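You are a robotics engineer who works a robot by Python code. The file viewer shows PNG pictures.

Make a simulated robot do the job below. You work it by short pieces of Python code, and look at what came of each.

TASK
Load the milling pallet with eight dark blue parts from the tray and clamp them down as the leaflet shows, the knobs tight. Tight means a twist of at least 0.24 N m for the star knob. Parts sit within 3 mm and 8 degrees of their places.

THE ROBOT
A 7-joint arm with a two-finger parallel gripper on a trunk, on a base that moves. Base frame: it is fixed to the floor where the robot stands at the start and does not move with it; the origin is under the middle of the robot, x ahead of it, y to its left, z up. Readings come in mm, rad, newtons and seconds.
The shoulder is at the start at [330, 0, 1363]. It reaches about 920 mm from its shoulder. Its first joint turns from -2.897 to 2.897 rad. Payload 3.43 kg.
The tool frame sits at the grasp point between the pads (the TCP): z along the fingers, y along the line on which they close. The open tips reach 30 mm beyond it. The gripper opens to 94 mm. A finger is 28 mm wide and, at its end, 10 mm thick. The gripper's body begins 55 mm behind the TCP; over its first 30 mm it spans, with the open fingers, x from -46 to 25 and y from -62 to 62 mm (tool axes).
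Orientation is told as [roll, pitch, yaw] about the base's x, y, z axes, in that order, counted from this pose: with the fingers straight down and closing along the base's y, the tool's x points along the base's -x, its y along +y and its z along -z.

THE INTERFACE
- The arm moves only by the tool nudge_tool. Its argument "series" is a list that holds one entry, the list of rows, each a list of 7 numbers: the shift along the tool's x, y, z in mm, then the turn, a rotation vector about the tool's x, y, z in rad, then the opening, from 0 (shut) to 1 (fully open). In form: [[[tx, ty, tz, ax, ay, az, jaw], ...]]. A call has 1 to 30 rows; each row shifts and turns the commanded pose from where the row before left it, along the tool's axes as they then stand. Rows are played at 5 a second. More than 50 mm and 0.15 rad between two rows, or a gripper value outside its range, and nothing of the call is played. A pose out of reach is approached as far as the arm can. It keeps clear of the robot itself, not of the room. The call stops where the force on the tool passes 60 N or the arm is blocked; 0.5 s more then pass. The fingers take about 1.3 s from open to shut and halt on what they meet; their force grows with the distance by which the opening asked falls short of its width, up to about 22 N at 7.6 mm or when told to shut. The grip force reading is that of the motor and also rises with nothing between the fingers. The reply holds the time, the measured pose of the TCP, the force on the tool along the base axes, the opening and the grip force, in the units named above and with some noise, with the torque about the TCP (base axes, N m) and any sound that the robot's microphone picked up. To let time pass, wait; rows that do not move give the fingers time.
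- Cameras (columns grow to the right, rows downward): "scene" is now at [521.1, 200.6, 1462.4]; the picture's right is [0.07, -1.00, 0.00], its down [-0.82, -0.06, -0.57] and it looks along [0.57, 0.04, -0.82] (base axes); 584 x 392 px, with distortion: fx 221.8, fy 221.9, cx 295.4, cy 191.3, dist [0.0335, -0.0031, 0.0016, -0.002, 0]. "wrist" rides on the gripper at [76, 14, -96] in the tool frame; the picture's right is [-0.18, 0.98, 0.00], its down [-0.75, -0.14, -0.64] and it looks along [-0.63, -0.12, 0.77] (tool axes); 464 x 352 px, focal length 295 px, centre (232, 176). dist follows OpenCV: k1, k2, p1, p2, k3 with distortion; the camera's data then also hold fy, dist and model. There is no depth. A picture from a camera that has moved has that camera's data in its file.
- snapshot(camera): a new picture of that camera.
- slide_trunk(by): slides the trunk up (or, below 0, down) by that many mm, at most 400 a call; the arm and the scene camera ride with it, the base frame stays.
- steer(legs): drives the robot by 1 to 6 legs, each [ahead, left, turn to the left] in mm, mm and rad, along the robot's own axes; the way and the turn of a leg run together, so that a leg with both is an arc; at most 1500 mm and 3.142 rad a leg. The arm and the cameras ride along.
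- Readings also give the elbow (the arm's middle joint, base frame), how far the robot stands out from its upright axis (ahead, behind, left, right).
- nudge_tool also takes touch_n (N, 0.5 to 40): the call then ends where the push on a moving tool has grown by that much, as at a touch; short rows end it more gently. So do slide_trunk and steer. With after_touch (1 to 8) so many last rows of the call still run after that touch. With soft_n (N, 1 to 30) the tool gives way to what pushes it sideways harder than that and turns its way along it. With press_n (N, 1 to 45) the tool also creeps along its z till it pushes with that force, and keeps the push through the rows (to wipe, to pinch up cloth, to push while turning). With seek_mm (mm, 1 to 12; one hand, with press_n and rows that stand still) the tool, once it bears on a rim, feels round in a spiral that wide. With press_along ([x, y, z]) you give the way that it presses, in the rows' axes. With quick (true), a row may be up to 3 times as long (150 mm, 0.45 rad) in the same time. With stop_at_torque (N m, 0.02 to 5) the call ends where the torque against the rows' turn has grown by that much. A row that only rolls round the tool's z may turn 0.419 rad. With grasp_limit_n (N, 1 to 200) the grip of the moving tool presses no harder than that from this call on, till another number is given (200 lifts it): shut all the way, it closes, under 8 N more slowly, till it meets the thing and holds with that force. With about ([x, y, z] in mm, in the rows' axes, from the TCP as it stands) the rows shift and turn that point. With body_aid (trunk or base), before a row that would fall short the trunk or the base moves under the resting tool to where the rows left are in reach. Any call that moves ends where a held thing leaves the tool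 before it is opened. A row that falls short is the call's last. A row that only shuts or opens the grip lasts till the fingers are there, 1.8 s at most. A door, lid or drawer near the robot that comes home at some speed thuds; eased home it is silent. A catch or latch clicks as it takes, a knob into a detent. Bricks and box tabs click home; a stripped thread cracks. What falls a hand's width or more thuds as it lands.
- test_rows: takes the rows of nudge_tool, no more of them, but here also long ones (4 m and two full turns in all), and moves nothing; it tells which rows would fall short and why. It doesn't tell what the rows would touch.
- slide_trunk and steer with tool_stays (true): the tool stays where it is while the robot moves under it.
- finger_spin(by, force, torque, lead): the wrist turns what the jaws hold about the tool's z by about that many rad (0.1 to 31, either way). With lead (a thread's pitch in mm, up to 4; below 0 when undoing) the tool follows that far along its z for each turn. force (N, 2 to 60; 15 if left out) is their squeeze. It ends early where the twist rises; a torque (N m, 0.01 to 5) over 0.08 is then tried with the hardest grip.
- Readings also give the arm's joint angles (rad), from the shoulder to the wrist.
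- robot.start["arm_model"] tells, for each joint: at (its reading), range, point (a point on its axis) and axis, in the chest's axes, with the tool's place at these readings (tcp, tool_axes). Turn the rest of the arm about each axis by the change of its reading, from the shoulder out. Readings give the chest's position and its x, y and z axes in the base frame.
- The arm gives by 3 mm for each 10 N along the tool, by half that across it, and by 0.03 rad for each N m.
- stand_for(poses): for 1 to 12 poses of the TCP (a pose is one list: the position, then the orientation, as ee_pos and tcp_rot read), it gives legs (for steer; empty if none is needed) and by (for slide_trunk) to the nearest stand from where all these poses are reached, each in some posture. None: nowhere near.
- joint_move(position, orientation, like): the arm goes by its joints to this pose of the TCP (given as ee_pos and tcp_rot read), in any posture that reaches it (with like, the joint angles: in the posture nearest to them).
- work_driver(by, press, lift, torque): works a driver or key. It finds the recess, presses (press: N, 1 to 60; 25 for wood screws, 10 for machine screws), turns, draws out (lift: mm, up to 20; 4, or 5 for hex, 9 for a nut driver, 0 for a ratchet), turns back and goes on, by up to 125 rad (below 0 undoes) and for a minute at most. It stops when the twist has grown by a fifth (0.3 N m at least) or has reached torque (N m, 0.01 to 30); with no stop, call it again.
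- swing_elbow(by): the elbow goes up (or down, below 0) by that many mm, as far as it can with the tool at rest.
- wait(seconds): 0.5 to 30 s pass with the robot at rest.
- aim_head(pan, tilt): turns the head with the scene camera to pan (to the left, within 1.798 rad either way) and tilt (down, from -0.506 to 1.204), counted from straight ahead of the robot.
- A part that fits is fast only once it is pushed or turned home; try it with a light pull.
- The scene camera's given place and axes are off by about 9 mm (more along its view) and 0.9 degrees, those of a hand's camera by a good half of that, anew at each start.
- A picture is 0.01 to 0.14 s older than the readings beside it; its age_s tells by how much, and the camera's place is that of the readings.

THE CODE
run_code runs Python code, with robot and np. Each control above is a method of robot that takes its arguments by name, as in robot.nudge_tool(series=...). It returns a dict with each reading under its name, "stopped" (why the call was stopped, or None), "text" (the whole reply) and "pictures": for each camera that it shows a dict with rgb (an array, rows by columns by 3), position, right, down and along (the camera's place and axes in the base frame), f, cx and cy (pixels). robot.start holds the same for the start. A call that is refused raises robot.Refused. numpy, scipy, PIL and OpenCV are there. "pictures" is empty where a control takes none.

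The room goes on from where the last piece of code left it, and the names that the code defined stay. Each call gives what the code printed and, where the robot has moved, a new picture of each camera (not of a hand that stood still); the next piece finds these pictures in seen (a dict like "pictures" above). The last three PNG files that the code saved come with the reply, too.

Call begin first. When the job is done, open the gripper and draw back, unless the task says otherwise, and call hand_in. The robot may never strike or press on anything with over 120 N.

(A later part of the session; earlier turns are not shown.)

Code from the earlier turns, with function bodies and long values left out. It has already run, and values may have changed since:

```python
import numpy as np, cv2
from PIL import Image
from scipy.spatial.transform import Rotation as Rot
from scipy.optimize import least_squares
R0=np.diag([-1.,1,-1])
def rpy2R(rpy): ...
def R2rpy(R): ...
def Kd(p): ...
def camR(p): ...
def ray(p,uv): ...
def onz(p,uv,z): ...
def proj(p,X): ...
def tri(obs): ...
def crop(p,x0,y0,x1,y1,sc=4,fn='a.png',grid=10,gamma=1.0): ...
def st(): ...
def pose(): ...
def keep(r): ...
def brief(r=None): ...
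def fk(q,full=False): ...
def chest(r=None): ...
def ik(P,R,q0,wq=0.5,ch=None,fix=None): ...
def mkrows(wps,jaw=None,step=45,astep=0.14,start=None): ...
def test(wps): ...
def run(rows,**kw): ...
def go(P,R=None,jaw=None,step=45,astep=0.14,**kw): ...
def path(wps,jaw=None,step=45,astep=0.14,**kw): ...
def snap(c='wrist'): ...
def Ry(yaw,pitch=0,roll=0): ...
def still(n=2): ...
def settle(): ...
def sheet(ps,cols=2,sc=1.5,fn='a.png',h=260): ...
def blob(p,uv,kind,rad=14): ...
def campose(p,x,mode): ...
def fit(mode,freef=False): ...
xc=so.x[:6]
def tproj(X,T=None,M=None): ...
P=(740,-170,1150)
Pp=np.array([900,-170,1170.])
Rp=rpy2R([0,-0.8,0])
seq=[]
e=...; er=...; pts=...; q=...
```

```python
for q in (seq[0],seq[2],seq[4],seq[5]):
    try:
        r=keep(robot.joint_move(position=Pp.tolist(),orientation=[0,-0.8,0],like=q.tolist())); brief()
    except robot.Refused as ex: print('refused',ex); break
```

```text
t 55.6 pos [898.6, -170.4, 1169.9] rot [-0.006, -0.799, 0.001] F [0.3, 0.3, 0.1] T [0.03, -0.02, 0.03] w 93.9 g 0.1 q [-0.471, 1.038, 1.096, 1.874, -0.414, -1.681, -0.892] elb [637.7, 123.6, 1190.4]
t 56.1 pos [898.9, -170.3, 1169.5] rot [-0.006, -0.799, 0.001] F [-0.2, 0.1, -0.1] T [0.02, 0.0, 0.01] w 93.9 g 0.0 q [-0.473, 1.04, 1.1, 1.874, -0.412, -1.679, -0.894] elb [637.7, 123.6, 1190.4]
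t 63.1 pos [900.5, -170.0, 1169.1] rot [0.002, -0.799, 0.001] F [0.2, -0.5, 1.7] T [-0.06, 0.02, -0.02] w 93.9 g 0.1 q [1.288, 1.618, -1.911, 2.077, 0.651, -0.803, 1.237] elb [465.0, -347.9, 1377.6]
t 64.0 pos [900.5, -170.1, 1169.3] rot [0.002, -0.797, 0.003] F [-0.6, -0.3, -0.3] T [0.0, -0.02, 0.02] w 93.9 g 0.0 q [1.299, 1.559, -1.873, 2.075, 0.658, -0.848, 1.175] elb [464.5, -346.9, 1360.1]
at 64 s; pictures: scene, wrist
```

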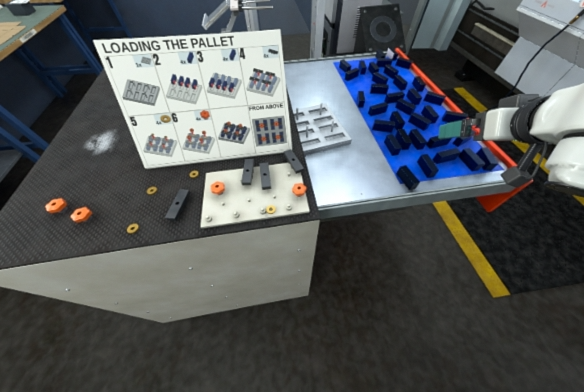

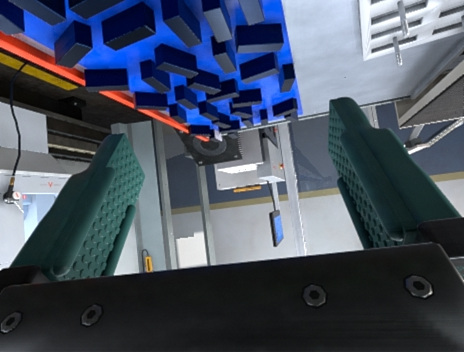

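```python
Sb=snap('scene')
wps=[((800,-150,1170),Ry(0)),((800,-150,1170),Ry(1.5)),((800,-150,1170),Ry(3.0,-0.25))]
print(test(wps)); path(wps); settle(); brief()
p=snap(); Image.fromarray(p['rgb'][:260][::-1,::-1]).resize((1392,780),Image.LANCZOS).save('a.png'); Wback=p
```

```text
every row is in reach
t 70.5 pos [799.4, -149.7, 1170.2] rot [0.004, -0.252, 2.991] F [0.4, 0.0, -0.1] T [0.01, -0.01, 0.01] w 93.9 g 0.1 q [1.063, 1.707, -1.644, 1.82, 1.878, -1.628, -2.25] elb [543.8, -302.8, 1410.3]
at 70 s; pictures: scene, wrist, a.png
```

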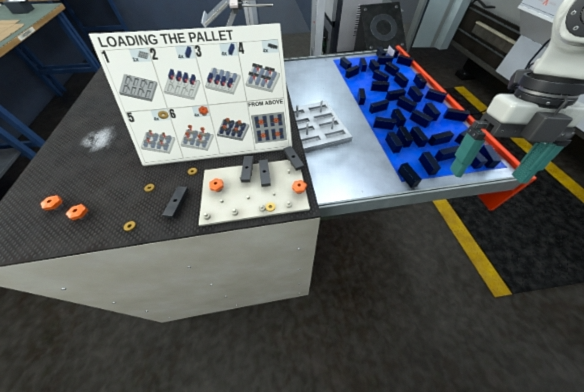

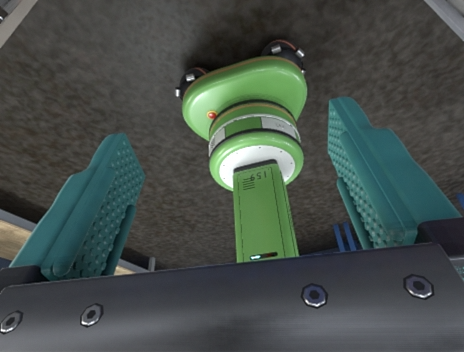

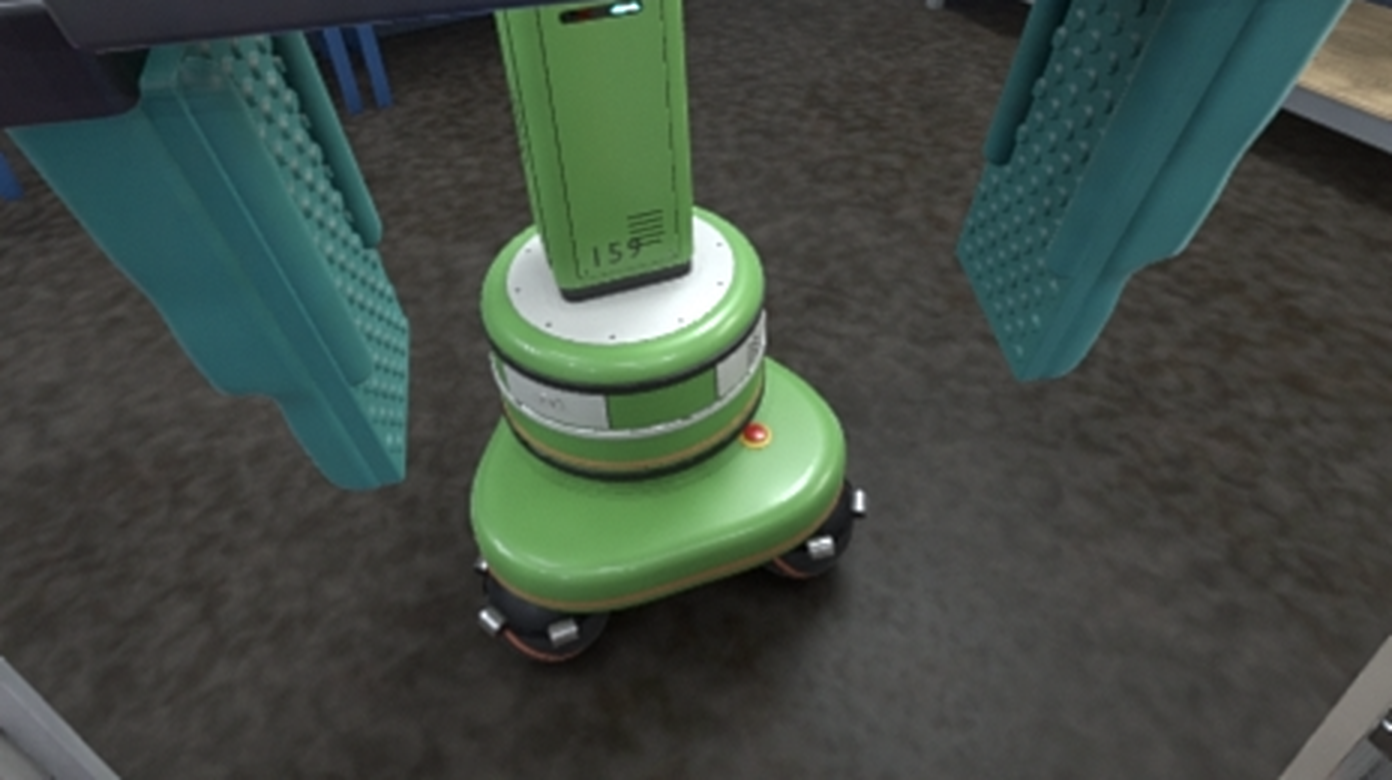

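```python
path([((780,-120,1170),Ry(1.5)),((760,-100,1170),Ry(0.0))]); 
r=keep(robot.steer(legs=[[420,-60,0]])); print(r['text'])
keep(robot.aim_head(pan=-0.3,tilt=1.1)); settle(); Sc=snap('scene'); Wf=snap()
crop(Sc,100,0,584,330,3,'a.png',grid=20)
```

```text
t: 79.4
ee_pos: [1182.5, -153.0, 1169.1]
tcp_rot: [-0.001, -0.005, 0.014]
wrist_force: [1.2, 0.2, -0.8]
ft_torque: [-0.01, -0.02, 0.04]
width: 93.9
grip_force: 0.0
joint angles: [1.162, 1.869, -1.74, 2.222, 1.71, -1.257, 1.004]
elbow: [930.3, -367.8, 1471.7]
trunk travel left (down, up): [-562.0, 48.0]
robot x, y, heading: [419.3, -58.6, 0.005]
stands out: [808.0, 450.0, 342.0, 393.0]
chest position: [752.7, -55.8, 1368.2]
chest axes: [[1.0, 0.0056, 0.0], [-0.0056, 1.0, 0.0001], [0.0, -0.0001, 1.0]]
head pan, tilt: [0.0, 0.948]
at 81 s; pictures: scene, wrist, a.png
```

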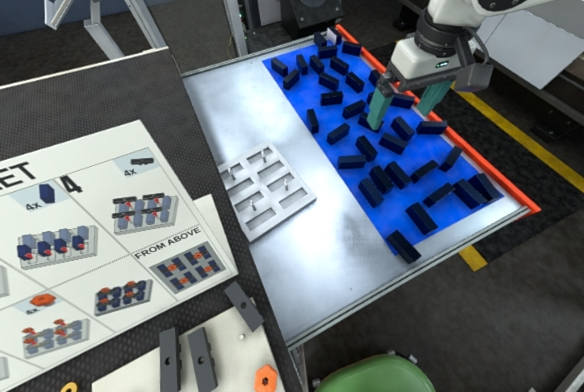

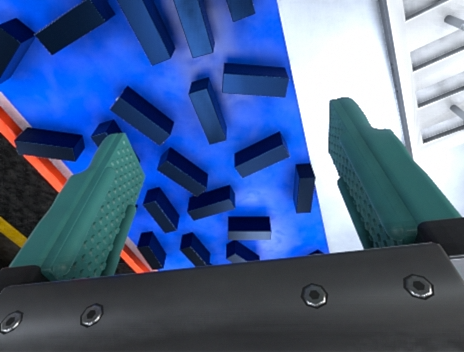

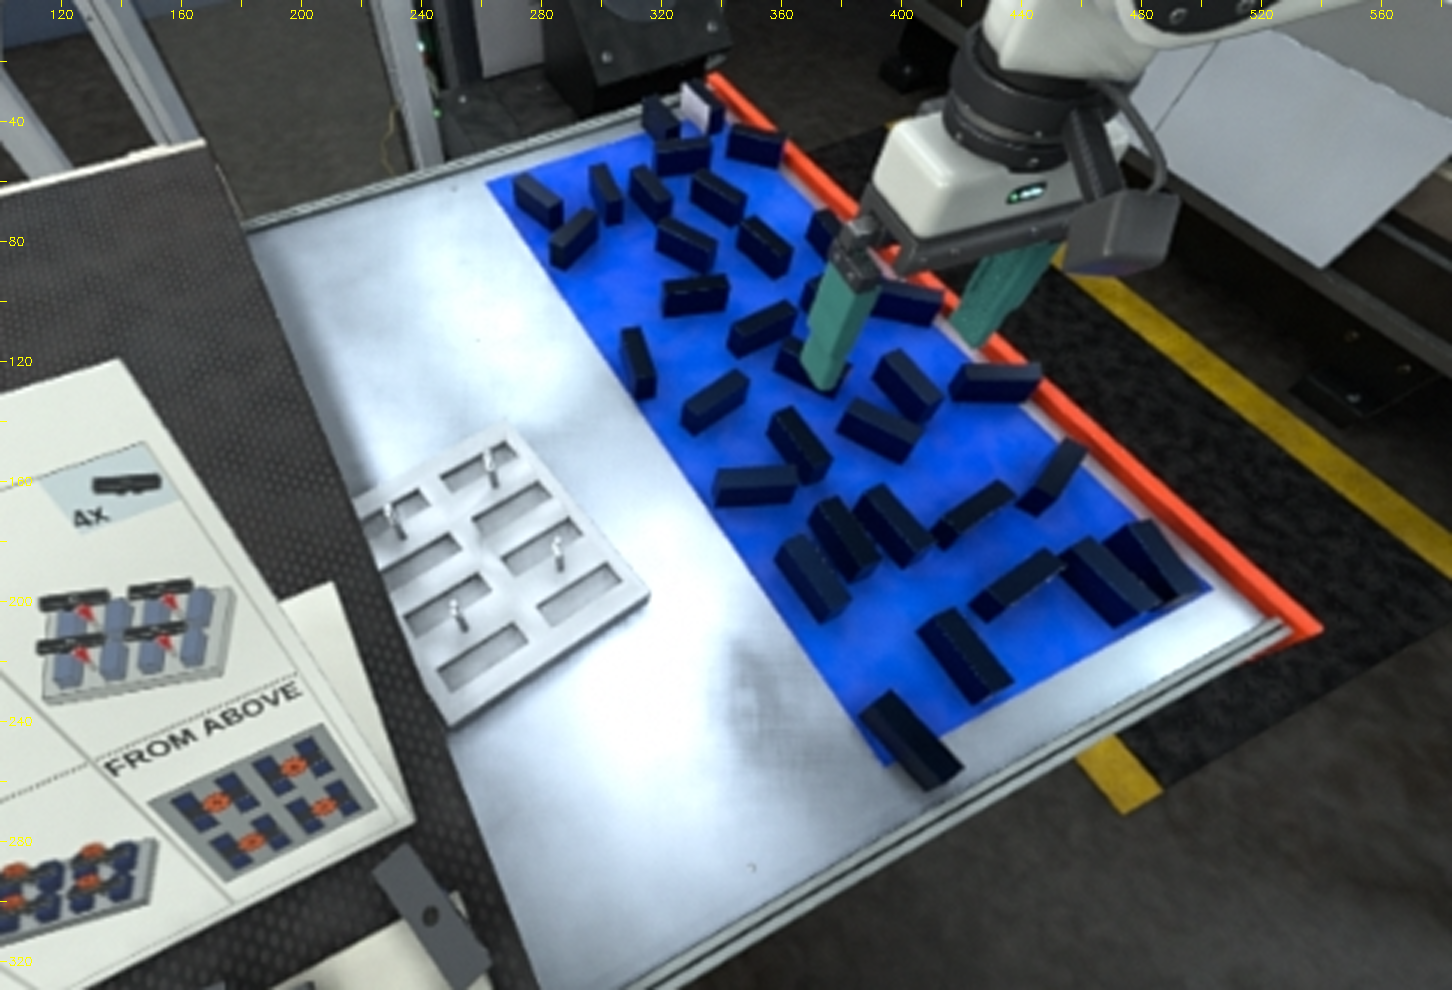

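```python
print(Sc['position'])
crop(Sb,280,90,370,160,10,'a.png'); crop(Sc,200,130,330,250,8,'b.png')
for uv in [(181,77),(217,166),(249,241),(279,328)]: print(uv,onz(Sc,uv,1008))
```

```text
[ 928.5  119.5 1456.7]
(181, 77) [1617.151  269.21  1008.   ]
(217, 166) [1266.996  212.697 1008.   ]
(249, 241) [1066.366  175.876 1008.   ]
(279, 328) [ 904.639  155.773 1008.   ]
at 81 s; pictures: a.png, b.png
```

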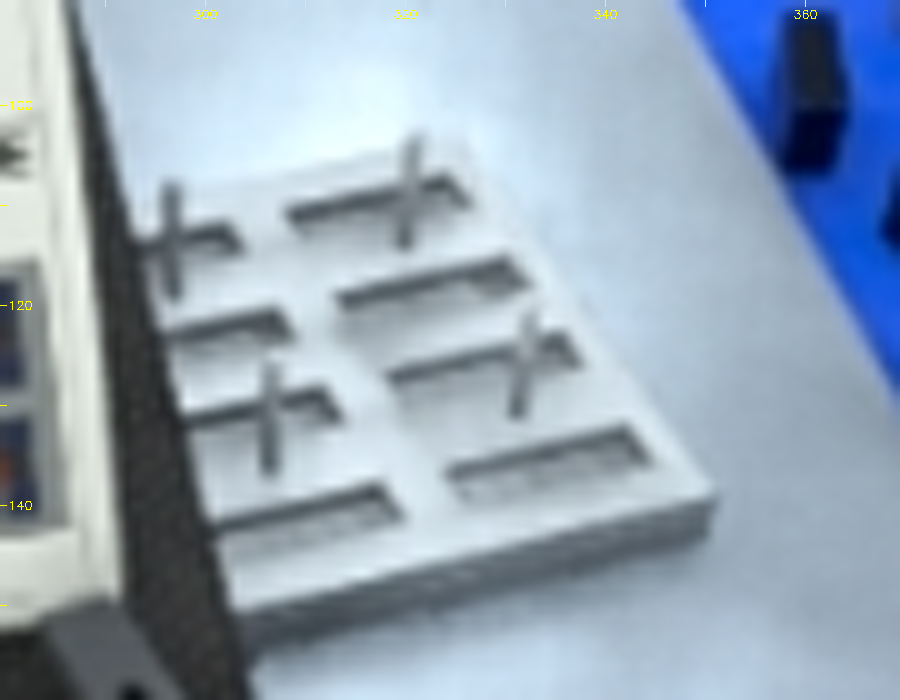

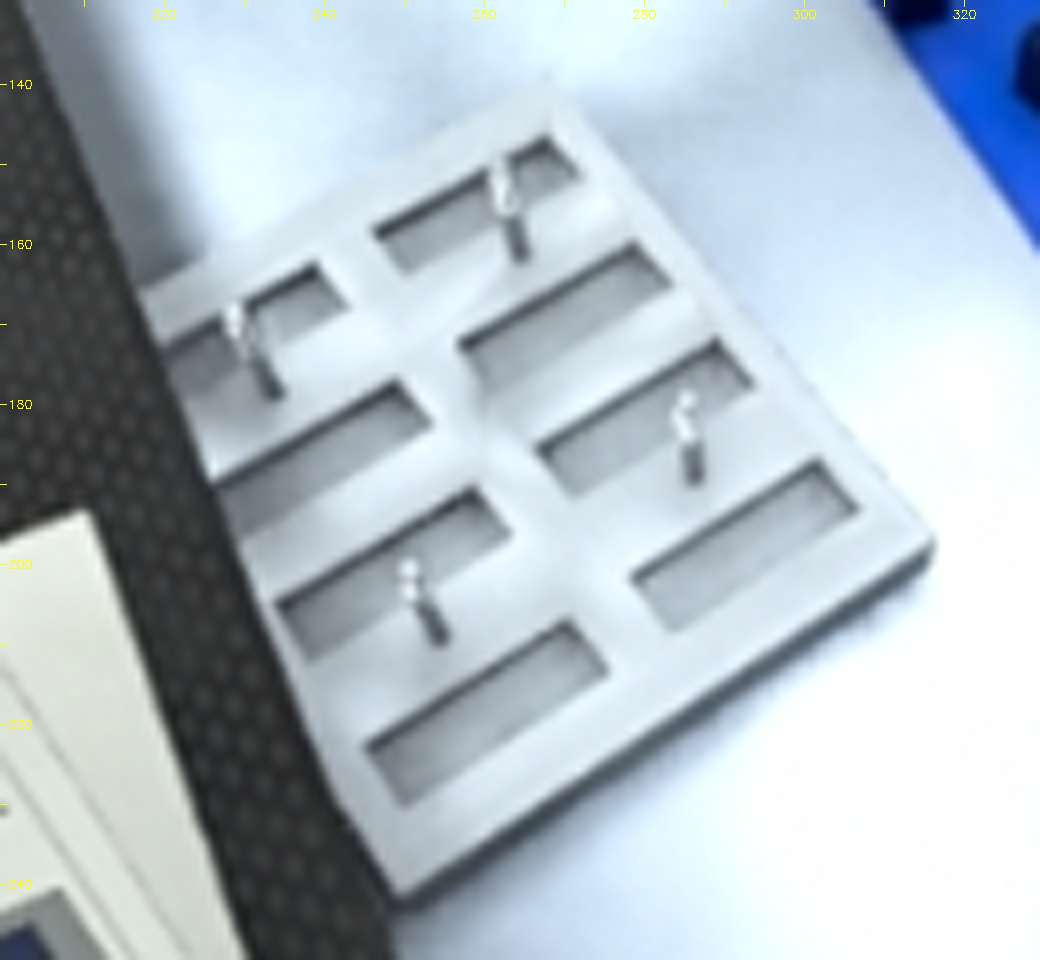

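```python
for a,b in [((351,139),(316,197)),((344.5,135.5),(306.5,193)),((324,136.5),(278.3,201.5)),((320,141),(275.3,213)),((326.5,109.5),(271.8,151)),((331.3,131),(286.5,190)),((306.5,137),(254.5,210)),((297,119.5),(234,179.5)),((332.8,120.5),(285,178.5))]:
    print(tri([(Sb,a),(Sc,b)]))
wps=[((1190,-30,1150),Ry(np.pi/2))]
print(test(wps)); path(wps); settle(); brief(); P1=snap()
crop(P1,0,0,464,270,3,'a.png',grid=20);
```

```text
(array([1155.762,   -8.773,  923.736]), [array([-0.5, -0. ]), array([ 0.6, -0.1])])
(array([1173.994,   12.425,  924.752]), [array([-0.3, -0. ]), array([ 0.4, -0.1])])
(array([1172.984,   89.754,  921.515]), [array([-0.7, -0.1]), array([ 0.9, -0.1])])
(array([1141.712,  106.424,  927.259]), [array([-0.4, -0.1]), array([ 0.6, -0. ])])
(array([1335.853,   66.714,  924.647]), [array([-0.4, -0.1]), array([ 0.6, -0. ])])
(array([1196.706,   60.668,  927.449]), [array([-0.6, -0.1]), array([ 0.8, -0.1])])
(array([1165.906,  155.027,  925.4  ]), [array([-0.5, -0.1]), array([ 0.8, -0. ])])
(array([1271.716,  189.75 ,  923.888]), [array([-0.5, -0.2]), array([0.8, 0. ])])
(array([1211.598,   58.794,  963.27 ]), [array([-0.6, -0.1]), array([ 0.9, -0.1])])
every row is in reach
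t 84.3 pos [1188.5, -32.4, 1151.5] rot [0.003, -0.002, 1.574] F [-0.3, 0.8, 0.4] T [-0.02, 0.0, 0.05] w 93.9 g 0.1 q [0.894, 1.773, -1.726, 2.227, 1.641, -1.325, -0.258] elb [1007.7, -312.6, 1435.9]
at 84 s; pictures: scene, wrist, a.png
```

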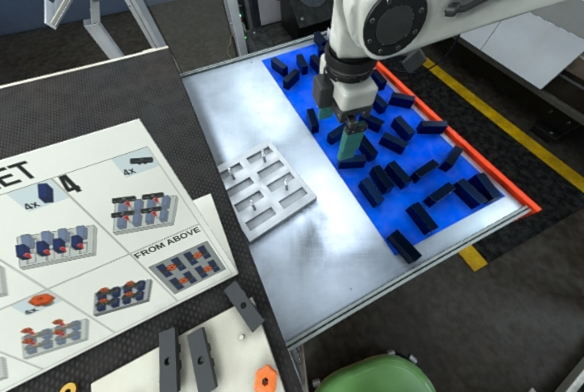

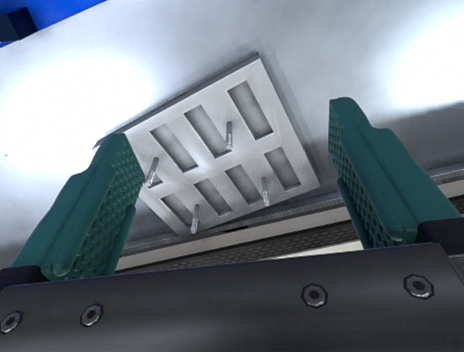

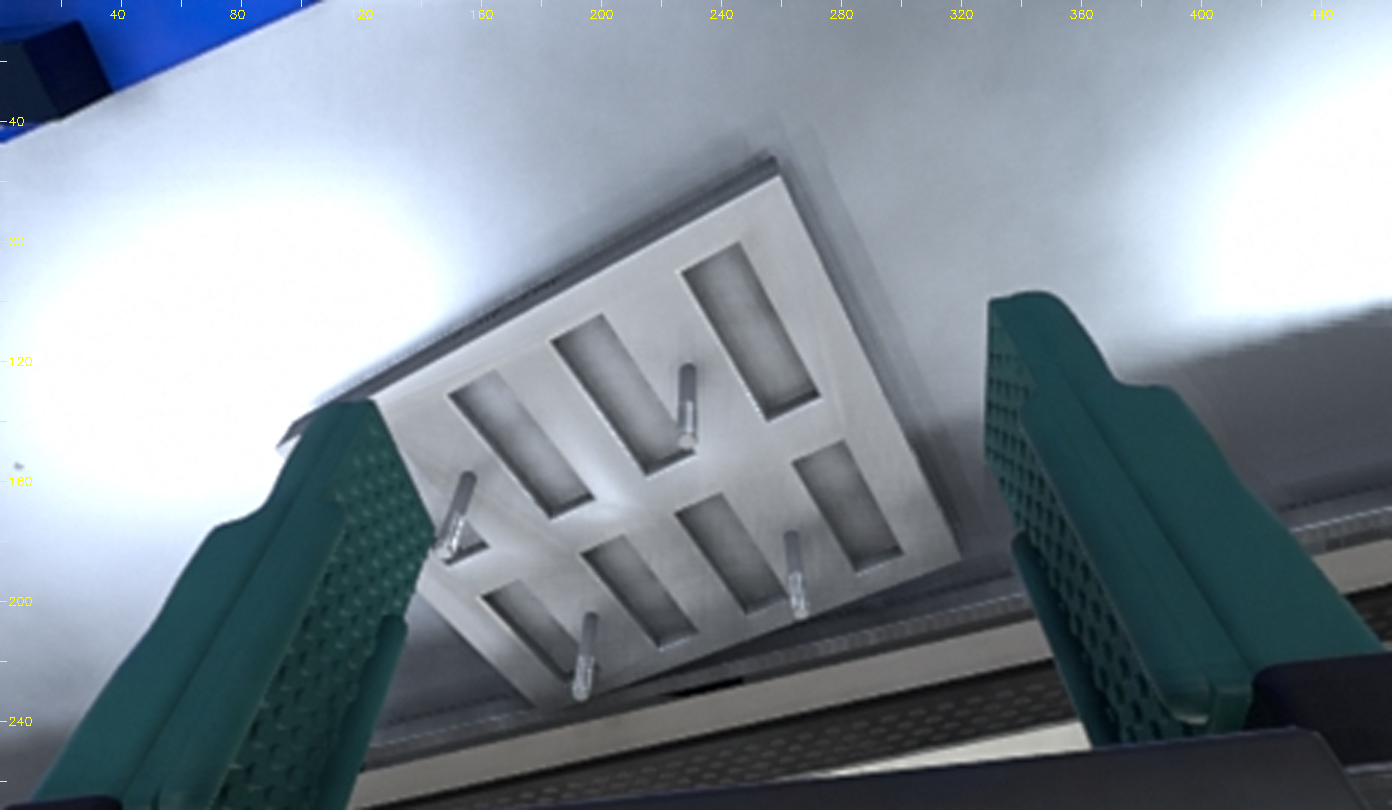

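```python
CAL={'x':xc.copy(),'mode':'cam'}
def cor(p,mode=None):
    if p.get('cam')!='wrist': return p
    raw=p.get('raw',p)
    o,Rc=campose(raw,CAL['x'],mode or CAL['mode'])
    q=dict(raw); q.update(raw=raw,position=o,right=Rc[:,0],down=Rc[:,1],along=Rc[:,2],cx=231.5,cy=175.5,f=295.1); return q
pv=[P1]
for P,R in [((1230,60,1090),Ry(1.88)),((1170,60,1100),Ry(0.9)),((1170,80,1110),Ry(0.3)),((1290,90,1100),Ry(2.6))]:
    t=test([(P,R)])
    if 'every' not in t: print(t); continue
    go(P,R); settle(); brief(); pv.append(snap())
sheet(pv[1:],fn='a.png',sc=1.6)
```

```text
t 85.9 pos [1231.3, 61.3, 1090.0] rot [-0.002, 0.004, 1.877] F [0.8, 0.6, -0.3] T [0.03, 0.01, 0.02] w 93.9 g 0.1 q [0.595, 1.653, -1.85, 2.004, 1.525, -1.288, -0.468] elb [1080.3, -232.3, 1388.4]
t 88.3 pos [1169.5, 60.4, 1100.2] rot [-0.005, 0.003, 0.899] F [-0.6, 0.8, 0.3] T [0.01, -0.02, -0.01] w 93.9 g 0.2 q [0.67, 1.676, -1.813, 2.232, 1.501, -1.319, 0.663] elb [1065.8, -256.9, 1392.0]
t 90.2 pos [1170.5, 79.8, 1109.6] rot [0.004, 0.0, 0.3] F [0.6, -0.7, 0.1] T [0.0, 0.02, 0.0] w 93.9 g 0.1 q [0.632, 1.662, -1.775, 2.215, 1.524, -1.349, 1.285] elb [1073.2, -240.9, 1389.2]
t 94.5 pos [1290.3, 88.9, 1096.4] rot [0.002, -0.001, 2.597] F [-1.2, 0.6, 0.1] T [-0.01, -0.01, 0.0] w 93.9 g 0.2 q [0.464, 1.634, -1.789, 1.744, 1.597, -1.349, -1.321] elb [1100.5, -187.9, 1375.1]
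at 94 s; pictures: scene, wrist, a.png
```

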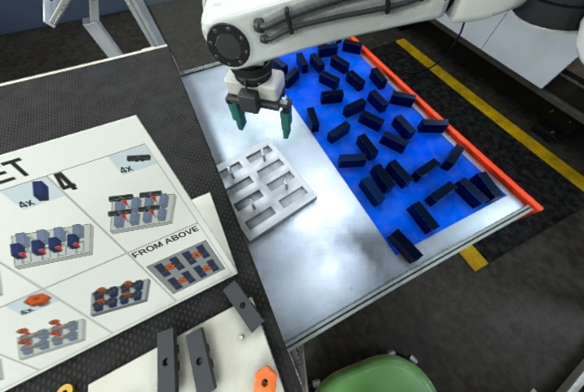

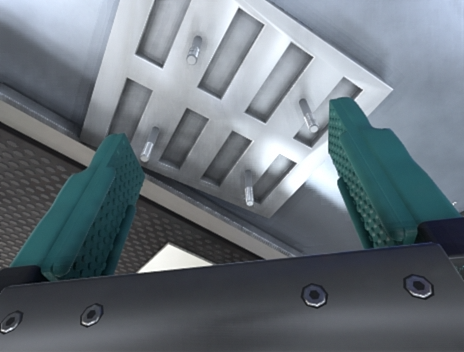

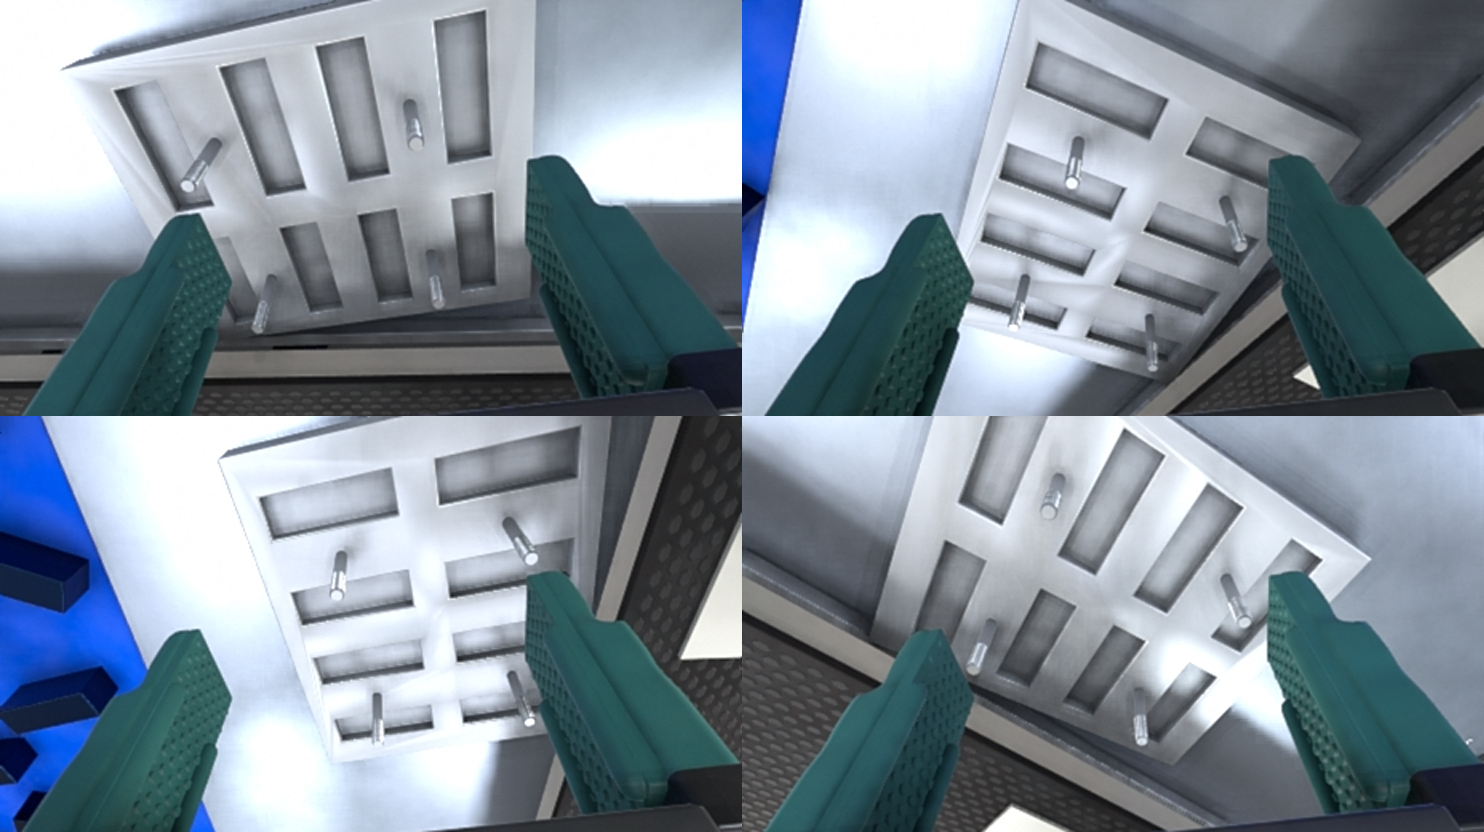

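```python
pc=[cor(p) for p in pv]
def sp(i,x,y): # sheet pixel -> image pixel
    return ((x-(742.4 if i%2 else 0)+.5)/1.6-.5,(y-(416 if i>1 else 0)+.5)/1.6-.5)
print(tri([(pc[1],sp(0,486,9)),(pc[2],sp(1,1038,43)),(pc[3],sp(2,260,497)),(pc[0],(245.7,80.3))]))
print(tri([(pc[1],sp(0,492,156)),(pc[2],sp(1,1167,99)),(pc[3],sp(2,391,467)),(pc[0],(272.5,131))]))
print(tri([(pc[1],sp(0,417,143)),(pc[2],sp(1,1073,183)),(pc[3],sp(2,336,595)),(pc[4],sp(3,1244,622))]))
print(tri([(pc[1],sp(0,258,329)),(pc[2],sp(1,1151,367)),(pc[3],sp(2,529,721)),(pc[4],sp(3,974,668))]))
def ortho(p,c,z,half=(150,150),res=0.3,ang=0):
    # image up = +u(dir ang), left = +v
    nx,ny=int(2*half[1]/res),int(2*half[0]/res)
    a=(half[0]-(np.arange(ny)+.5)*res)[:,None]+np.zeros((1,nx)); b=(half[1]-(np.arange(nx)+.5)*res)[None,:]+np.zeros((ny,1))
    X=np.stack([c[0]+a*np.cos(ang)-b*np.sin(ang),c[1]+a*np.sin(ang)+b*np.cos(ang),z+0*a],-1)
    Xc=(X-p['position'])@camR(p); K,d=Kd(p)
    x=Xc[...,0]/Xc[...,2];y=Xc[...,1]/Xc[...,2]; r2=x*x+y*y; k=1+d[0]*r2+d[1]*r2*r2
    xd=x*k+2*d[2]*x*y+d[3]*(r2+2*x*x); yd=y*k+d[2]*(r2+2*y*y)+2*d[3]*x*y
    u=K[0,0]*xd+K[0,2]; v=K[1,1]*yd+K[1,2]; u[Xc[...,2]<=0]=-99
    return cv2.remap(p['rgb'],u.astype(np.float32),v.astype(np.float32),cv2.INTER_CUBIC)
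def ogrid(im,c,half,res,g=20):
    im=im.copy()
    for x in np.arange(np.ceil((c[0]-half[0])/g)*g,c[0]+half[0],g):
        Y=int((c[0]+half[0]-x)/res); cv2.line(im,(0,Y),(8,Y),(255,255,0),1); cv2.putText(im,str(int(x)),(10,Y+4),0,.4,(255,60,0),1)
    for y in np.arange(np.ceil((c[1]-half[1])/g)*g,c[1]+half[1],g):
        X=int((c[1]+half[1]-y)/res); cv2.line(im,(X,0),(X,8),(255,255,0),1); cv2.putText(im,str(int(y)),(X-12,20),0,.4,(255,60,0),1)
    return im
c=(1230,140)
Image.fromarray(np.vstack([np.hstack([ogrid(ortho(pc[i],c,1007,(150,150),0.45),c,(150,150),0.45) for i in ii]) for ii in((1,2),(3,4))])).save('a.png')
```

```text
(array([1182.179,   19.861,  927.269]), [array([0.7, 0.3]), array([-0.4,  0.3]), array([0.8, 0.9]), array([ 0.3, -0.8])])
(array([1158.264,   90.672,  926.875]), [array([ 0.5, -1.2]), array([-0.1,  0.9]), array([0.8, 1.2]), array([ 0.9, -0.4])])
(array([1209.562,   68.879,  978.044]), [array([0.3, 0.2]), array([-1.2,  0.2]), array([ 2. , -0.1]), array([ 1.3, -0.7])])
(array([1284.176,  197.849,  979.08 ]), [array([ 0.4, -1.1]), array([0.1, 0.5]), array([1.3, 1. ]), array([ 1. , -0.7])])
at 94 s; pictures: a.png
```

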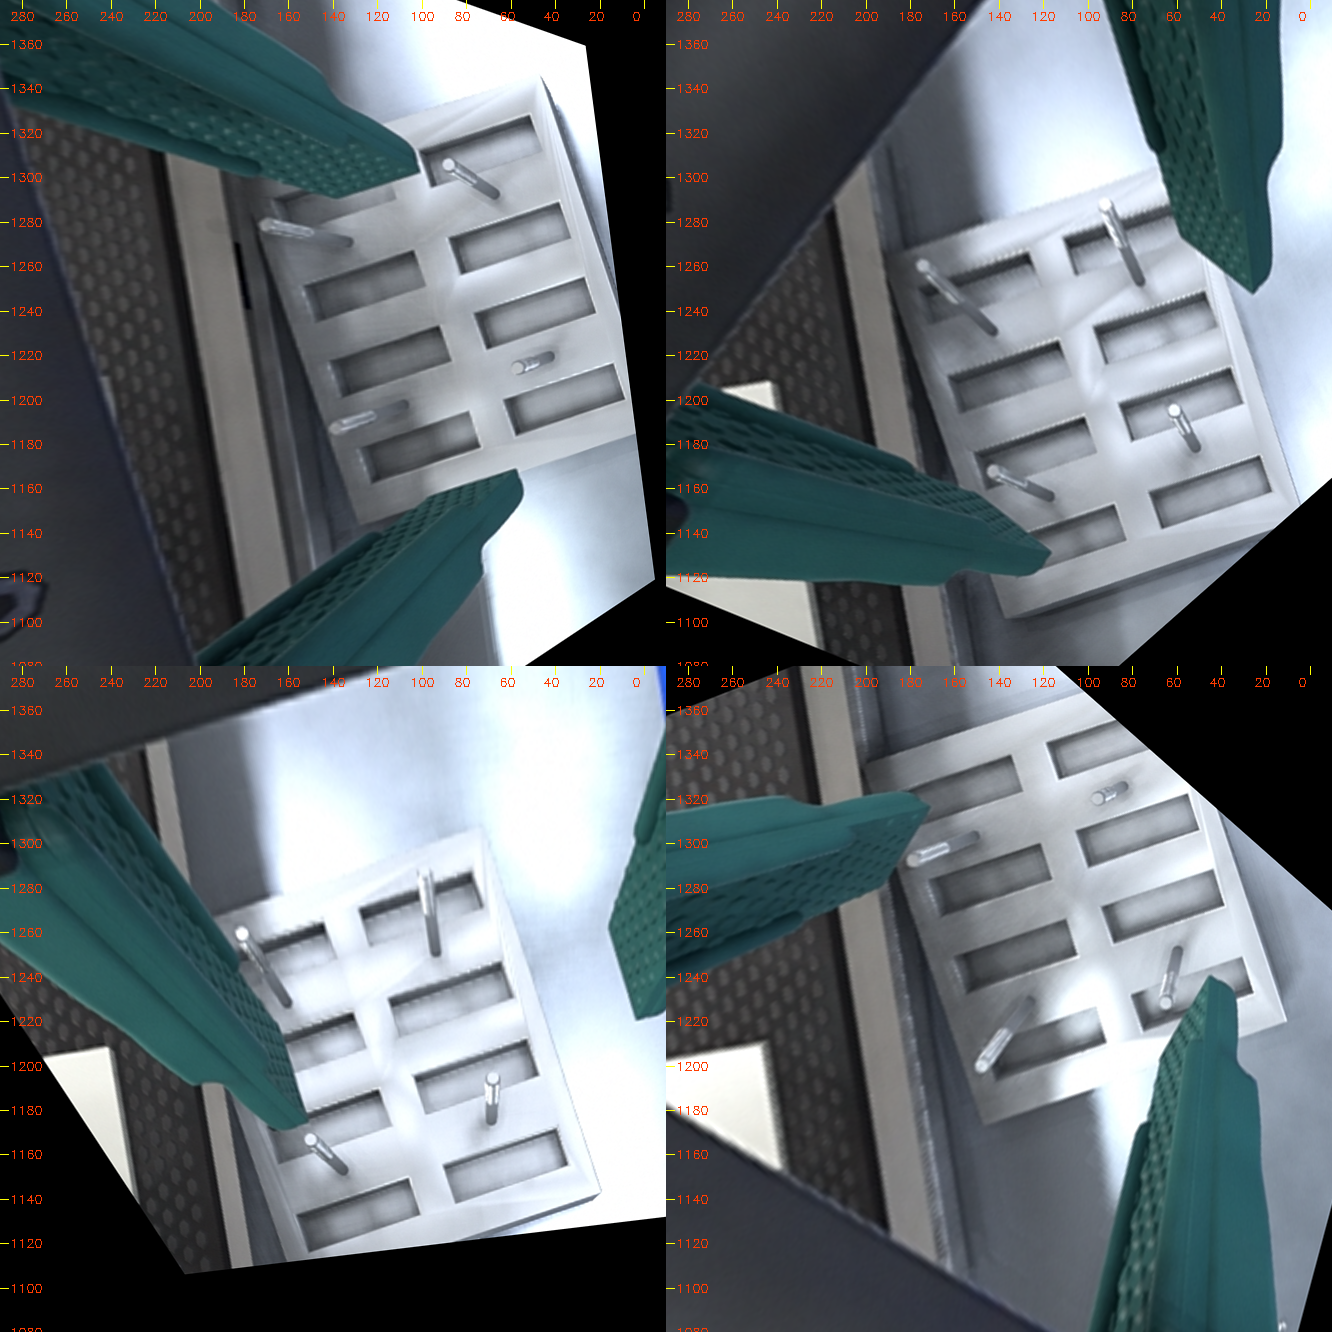

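```python
from scipy.ndimage import map_coordinates, gaussian_filter
def Rz(a): return Rot.from_euler('z',a).as_matrix()
# dims: u1,u2 (pocket centres), c, w, l, W, L
def pal_edges(d,n=7):
    u1,u2,c,w,l=d[:5]; E=[]
    for u in(-u2,-u1,u1,u2):
        for v in(-c,c):
            for sg in(-1,1):
                for t in np.linspace(-.42,.42,n): E.append((u+sg*w/2,v+t*l,sg,0))
                for t in (-.25,0,.25): E.append((u+t*w,v+sg*l/2,0,sg))
    return np.array(E)
def pal_pts(pp,d):
    E=pal_edges(d); Rr=Rz(pp[3]); X=np.c_[E[:,:2],np.zeros(len(E))]@Rr.T+pp[:3]; N=np.c_[E[:,2:],np.zeros(len(E))]@Rr.T
    return X,N
def gripmask(p):
    im=p['rgb'].astype(float); m=((im[...,1]>im[...,0]*1.35+4)&(im[...,1]>im[...,2]*0.85))
    m=cv2.morphologyEx(m.astype(np.uint8),cv2.MORPH_OPEN,np.ones((3,3)))
    yy,xx=np.mgrid[:352,:464]; m|=(yy>283-xx*0.1)
    return cv2.dilate(m,np.ones((9,9)))>0
def pj(o,Rc,X):
    Xc=(X-o)@Rc; return 295.1*Xc[...,:2]/Xc[...,2:]+[231.5,175.5]
def find_edges(p,o,Rc,X,N,rng=3.0,pol=1,chan=None,mask=None,minstr=4):
    g=gaussian_filter(p['rgb'].astype(float).mean(2) if chan is None else chan,0.6); m=gripmask(p) if mask is None else mask
    Tn=np.cross([0,0,1.],N); u=pj(o,Rc,X); t=pj(o,Rc,X+Tn)-u; t/=np.linalg.norm(t,axis=1)[:,None]
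    n=np.c_[-t[:,1],t[:,0]]; n*=np.sign(((pj(o,Rc,X+N)-u)*n).sum(1))[:,None]
    ss=np.arange(-rng-.5,rng+.51,.25); out=[]
    for i in range(len(X)):
        if not(5<u[i,0]<458 and 5<u[i,1]<346) or m[int(u[i,1]),int(u[i,0])]: continue
        pts=u[i]+ss[:,None,None]*n[i]+np.arange(-2,3)[None,:,None]*t[i]
        pr=map_coordinates(g,[pts[...,1],pts[...,0]],order=3,mode='nearest',prefilter=False).mean(1)
        dg=(pr[4:]-pr[:-4]); dg=dg*pol if pol else np.abs(dg); k=np.argmax(dg)
        if k in(0,len(dg)-1) or dg[k]<minstr: continue
        off=ss[k+2]+.25*.5*(dg[k-1]-dg[k+1])/(dg[k-1]-2*dg[k]+dg[k+1]-1e-9)
        out.append((i,u[i]+off*n[i],n[i]))
    if not out: return np.zeros(0,int),np.zeros((0,2)),np.zeros((0,2))
    return np.array([a[0] for a in out]),np.array([a[1] for a in out]),np.array([a[2] for a in out])
pp=np.array([1246.9,133.4,927,np.radians(18.6)]); dims=np.array([26,83,49,24,75.])
c=pp[:2]
ims=[]
for i in (1,3):
    im=ortho(pc[i],c,927,(130,120),0.3,pp[3]); E=pal_edges(dims)
    for e_ in E: cv2.circle(im,(int((120-e_[1])/.3),int((130-e_[0])/.3)),1,(255,0,0),-1)
    ims.append(im)
Image.fromarray(np.hstack(ims)).save('a.png')
```

```text
at 94 s; pictures: a.png
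```

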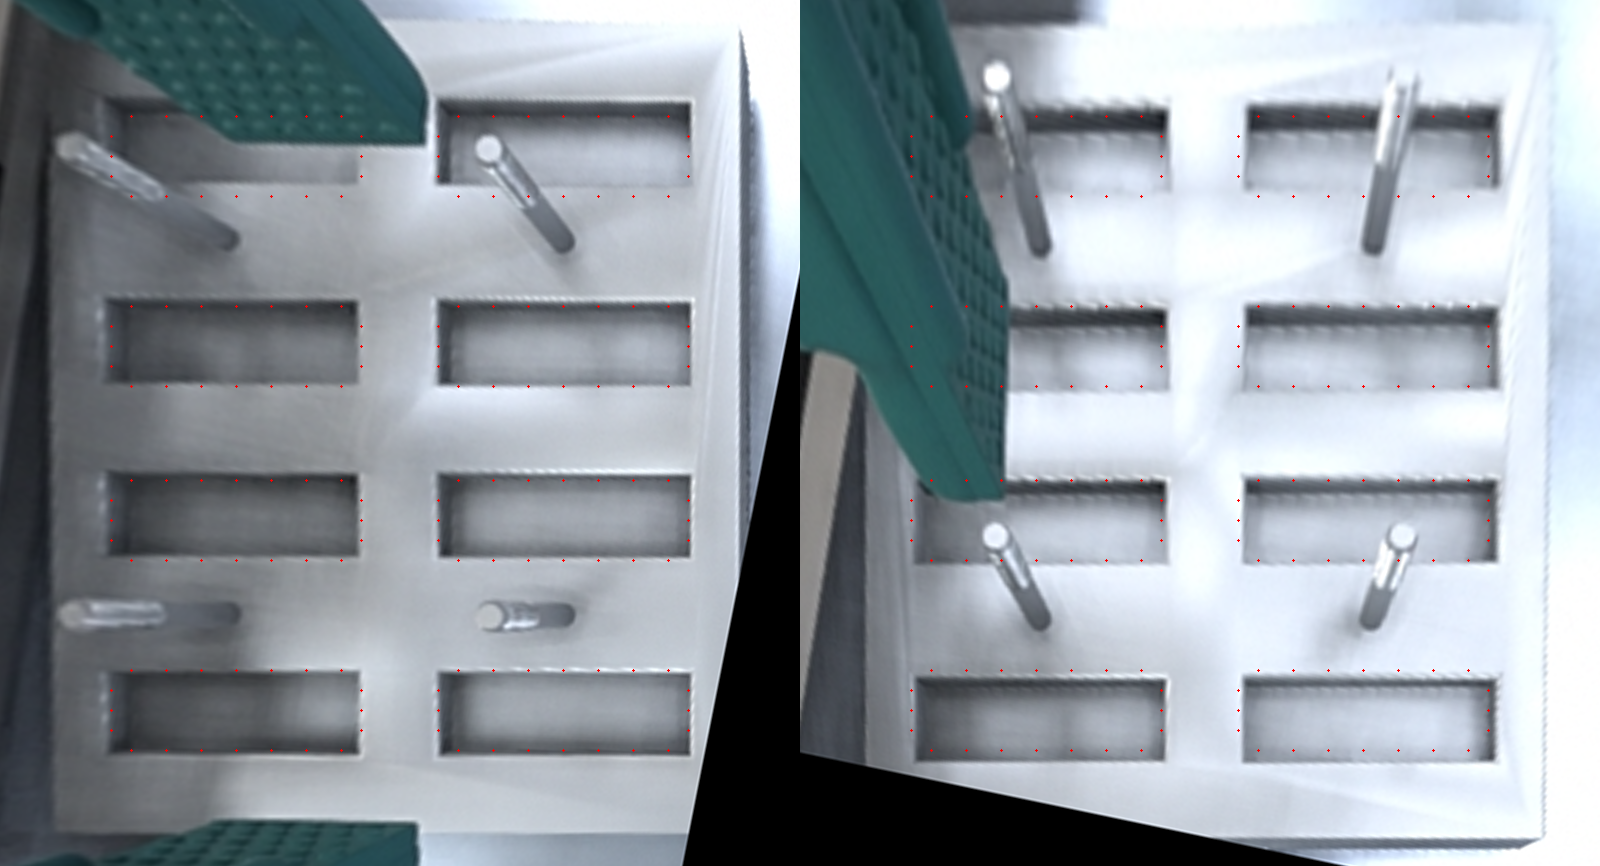

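```python
pp=np.array([1247.6,133.4,927,np.radians(18.6)]); dims=np.array([26,85.6,50,25,76.])
def fit_view(p,pp,dims,o,Rc,rngs=(4,2.5,1.5),prior=(5,0.02)):
    x=np.zeros(6); X,N=pal_pts(pp,dims)
    cp=lambda x:(o+x[:3],Rc@Rot.from_rotvec(x[3:]).as_matrix())
    for rg in rngs:
        I,U,Nn=find_edges(p,*cp(x),X,N,rg)
        f=lambda x:np.r_[((pj(*cp(x),X[I])-U)*Nn).sum(1),x[:3]/prior[0]*.3,x[3:]/prior[1]*.3]
        so=least_squares(f,x,loss='cauchy',f_scale=0.3); x=so.x
    e=so.fun[:-6]
    return cp(x),(I,U,Nn),np.median(np.abs(e)),x
ed=[]
for p in pc:
    cpo,E_,m,x=fit_view(p,pp,dims,p['position'],camR(p)); ed.append((cpo,E_)); print(len(E_[0]),m,x)
def joint(pvs,eds,mode,x0,sig=(0.05,0.0002),verbose=True):
    n=len(pvs)
    def f(x):
        X,N=pal_pts(x[6:10],x[10:15]); res=[]
        for j,(p,(cpo,(I,U,Nn))) in enumerate(zip(pvs,eds)):
            d=x[15+6*j:21+6*j]; o,Rc=campose(p,x,mode); o=o+d[:3]; Rc=Rot.from_rotvec(d[3:]).as_matrix()@Rc
            res.append(((pj(o,Rc,X[I])-U)*Nn).sum(1))
        r_=np.concatenate(res); rr=np.sign(r_)*np.sqrt(np.log1p((r_/.3)**2))
        D=x[15:].reshape(-1,6)
        return np.r_[rr,(D[:,:3]/sig[0]).ravel(),(D[:,3:]/sig[1]).ravel(),x[:3]/6,x[3:6]/0.012]
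    so=least_squares(f,np.r_[x0,np.zeros(6*n)],x_scale='jac'); x=so.x
    if verbose:
        print(mode,'cost',round(so.cost,1),'he',x[:6].round(4),'pal',x[6:10],'dims',x[10:15])
        if sig[0]>.1: print(x[15:].reshape(-1,6)*[1,1,1,1e3,1e3,1e3])
    return x
for m in('cam','ee'):
    joint(pv,ed,m,np.r_[xc,pp,dims]); joint(pv,ed,m,np.r_[xc,pp,dims],(0.7,0.002))
```

```text
139 0.11479243487553006 [ 6.485 -0.779  2.5    0.008  0.016  0.005]
146 0.13737279715381795 [ 3.335 -0.663  1.511  0.001  0.012  0.005]
133 0.1416507051669213 [ 5.835 -1.041  3.925  0.013  0.011  0.003]
136 0.21540092549211817 [ 4.59  -1.253  3.833  0.015  0.01   0.002]
140 0.1423985703110772 [0.764 0.219 1.441 0.006 0.006 0.002]
cam cost 227.7 he [ 3.017  0.072 -0.171  0.012 -0.003  0.   ] pal [1246.341  134.161  926.803    0.314] dims [25.973 85.993 50.025 25.213 76.075]
cam cost 137.2 he [ 3.02   0.012  0.158  0.011 -0.003  0.002] pal [1246.181  134.162  927.421    0.313] dims [25.891 85.714 49.82  25.133 75.955]
[[ 0.146 -0.114  0.202 -0.228  0.547  0.251]
 [-0.017 -0.073 -0.053  1.345  1.237 -0.323]
 [ 0.461 -0.004  0.359 -1.866 -1.124 -0.247]
 [-0.354  0.25   0.145  0.964  1.417  1.272]
 [-0.234 -0.058 -0.653  0.566 -0.212 -1.032]]
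ee cost 199.6 he [ 2.389  1.069 -7.493  0.011 -0.005  0.001] pal [1247.071  133.126  927.27     0.312] dims [26.43  87.507 50.944 25.698 77.641]
ee cost 137.6 he [ 2.214 -1.209 -1.26   0.011 -0.002 -0.   ] pal [1245.885  133.314  924.606    0.316] dims [26.087 86.373 50.243 25.328 76.592]
[[ 0.273  0.069  0.474  1.154  0.37  -1.276]
 [ 0.123  0.024 -0.168  0.494  0.567  1.079]
 [-0.027  0.323 -0.339 -1.257  0.393  1.972]
 [-0.245 -0.156 -0.861 -0.217  2.083 -0.049]
 [-0.121 -0.259  0.895  1.159  0.642 -1.746]]
at 94 s; pictures: none, as the robot has not moved
```

```python
plan2=[((1270,80,1045),Ry(1.88)),((1230,50,1040),Ry(1.2)),((1250,40,1060),Ry(1.88,-0.35)),((1250,110,1080),Ry(1.88,0.3)),((1250,70,1080),Ry(1.88,0,0.3)),((1250,70,1080),Ry(1.88,0,-0.3)),((1230,20,1200),Ry(1.6)),((1200,70,1060),Ry(0.3))]
for P,R in plan2:
    t=test([(P,R)])
    if 'every' not in t: print(t); continue
    go(P,R); settle(); brief(); pv.append(snap())
sheet(pv[5:],fn='a.png',sc=1.0,cols=3)
```

```text
t 96.7 pos [1270.4, 81.8, 1047.7] rot [-0.003, 0.003, 1.883] F [-0.2, -0.6, -0.9] T [0.01, 0.0, 0.01] w 93.9 g 0.1 q [0.501, 1.545, -1.866, 1.808, 1.468, -1.293, -0.552] elb [1095.8, -201.1, 1346.2]
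t 99.0 pos [1229.4, 49.5, 1038.5] rot [0.003, -0.006, 1.201] F [0.8, 0.1, 0.1] T [0.01, 0.01, 0.0] w 93.9 g 0.1 q [0.63, 1.538, -1.88, 1.988, 1.414, -1.299, 0.188] elb [1073.3, -242.2, 1340.2]
t 101.0 pos [1248.7, 40.4, 1060.7] rot [-0.002, -0.351, 1.876] F [0.1, 0.0, -0.1] T [0.05, -0.02, 0.02] w 93.9 g 0.1 q [0.759, 1.445, -1.735, 1.874, 1.649, -1.199, -0.796] elb [1043.4, -279.1, 1316.5]
t 103.1 pos [1251.0, 110.0, 1081.7] rot [0.0, 0.3, 1.879] F [0.4, -0.1, 0.2] T [-0.01, 0.0, 0.02] w 93.9 g 0.1 q [0.326, 1.63, -1.909, 1.843, 1.433, -1.51, -0.342] elb [1115.6, -140.6, 1383.7]
t 104.8 pos [1250.4, 69.9, 1078.5] rot [0.305, 0.004, 1.883] F [0.7, 0.7, 0.4] T [0.02, 0.01, 0.03] w 93.9 g 0.1 q [0.435, 1.541, -1.77, 1.644, 1.761, -1.569, -0.684] elb [1102.4, -177.1, 1352.5]
t 106.7 pos [1249.9, 69.4, 1081.3] rot [-0.304, -0.004, 1.883] F [-0.1, 0.5, 0.1] T [0.03, -0.01, 0.04] w 93.9 g 0.1 q [0.689, 1.499, -1.881, 2.114, 1.051, -1.23, -0.333] elb [1061.9, -260.5, 1337.8]
t 108.3 pos [1228.5, 21.4, 1199.6] rot [0.001, 0.007, 1.597] F [-0.7, 0.0, -0.5] T [0.0, 0.02, 0.03] w 93.9 g 0.0 q [0.733, 1.716, -1.581, 2.059, 1.691, -1.499, -0.271] elb [1050.7, -271.1, 1426.0]
t 111.1 pos [1203.3, 69.1, 1058.0] rot [0.003, 0.004, 0.305] F [-0.6, 0.1, 0.7] T [-0.01, -0.01, -0.01] w 93.9 g 0.1 q [0.63, 1.517, -1.824, 2.08, 1.401, -1.375, 1.175] elb [1073.0, -242.6, 1334.5]
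at 111 s; pictures: scene, wrist, a.png
```

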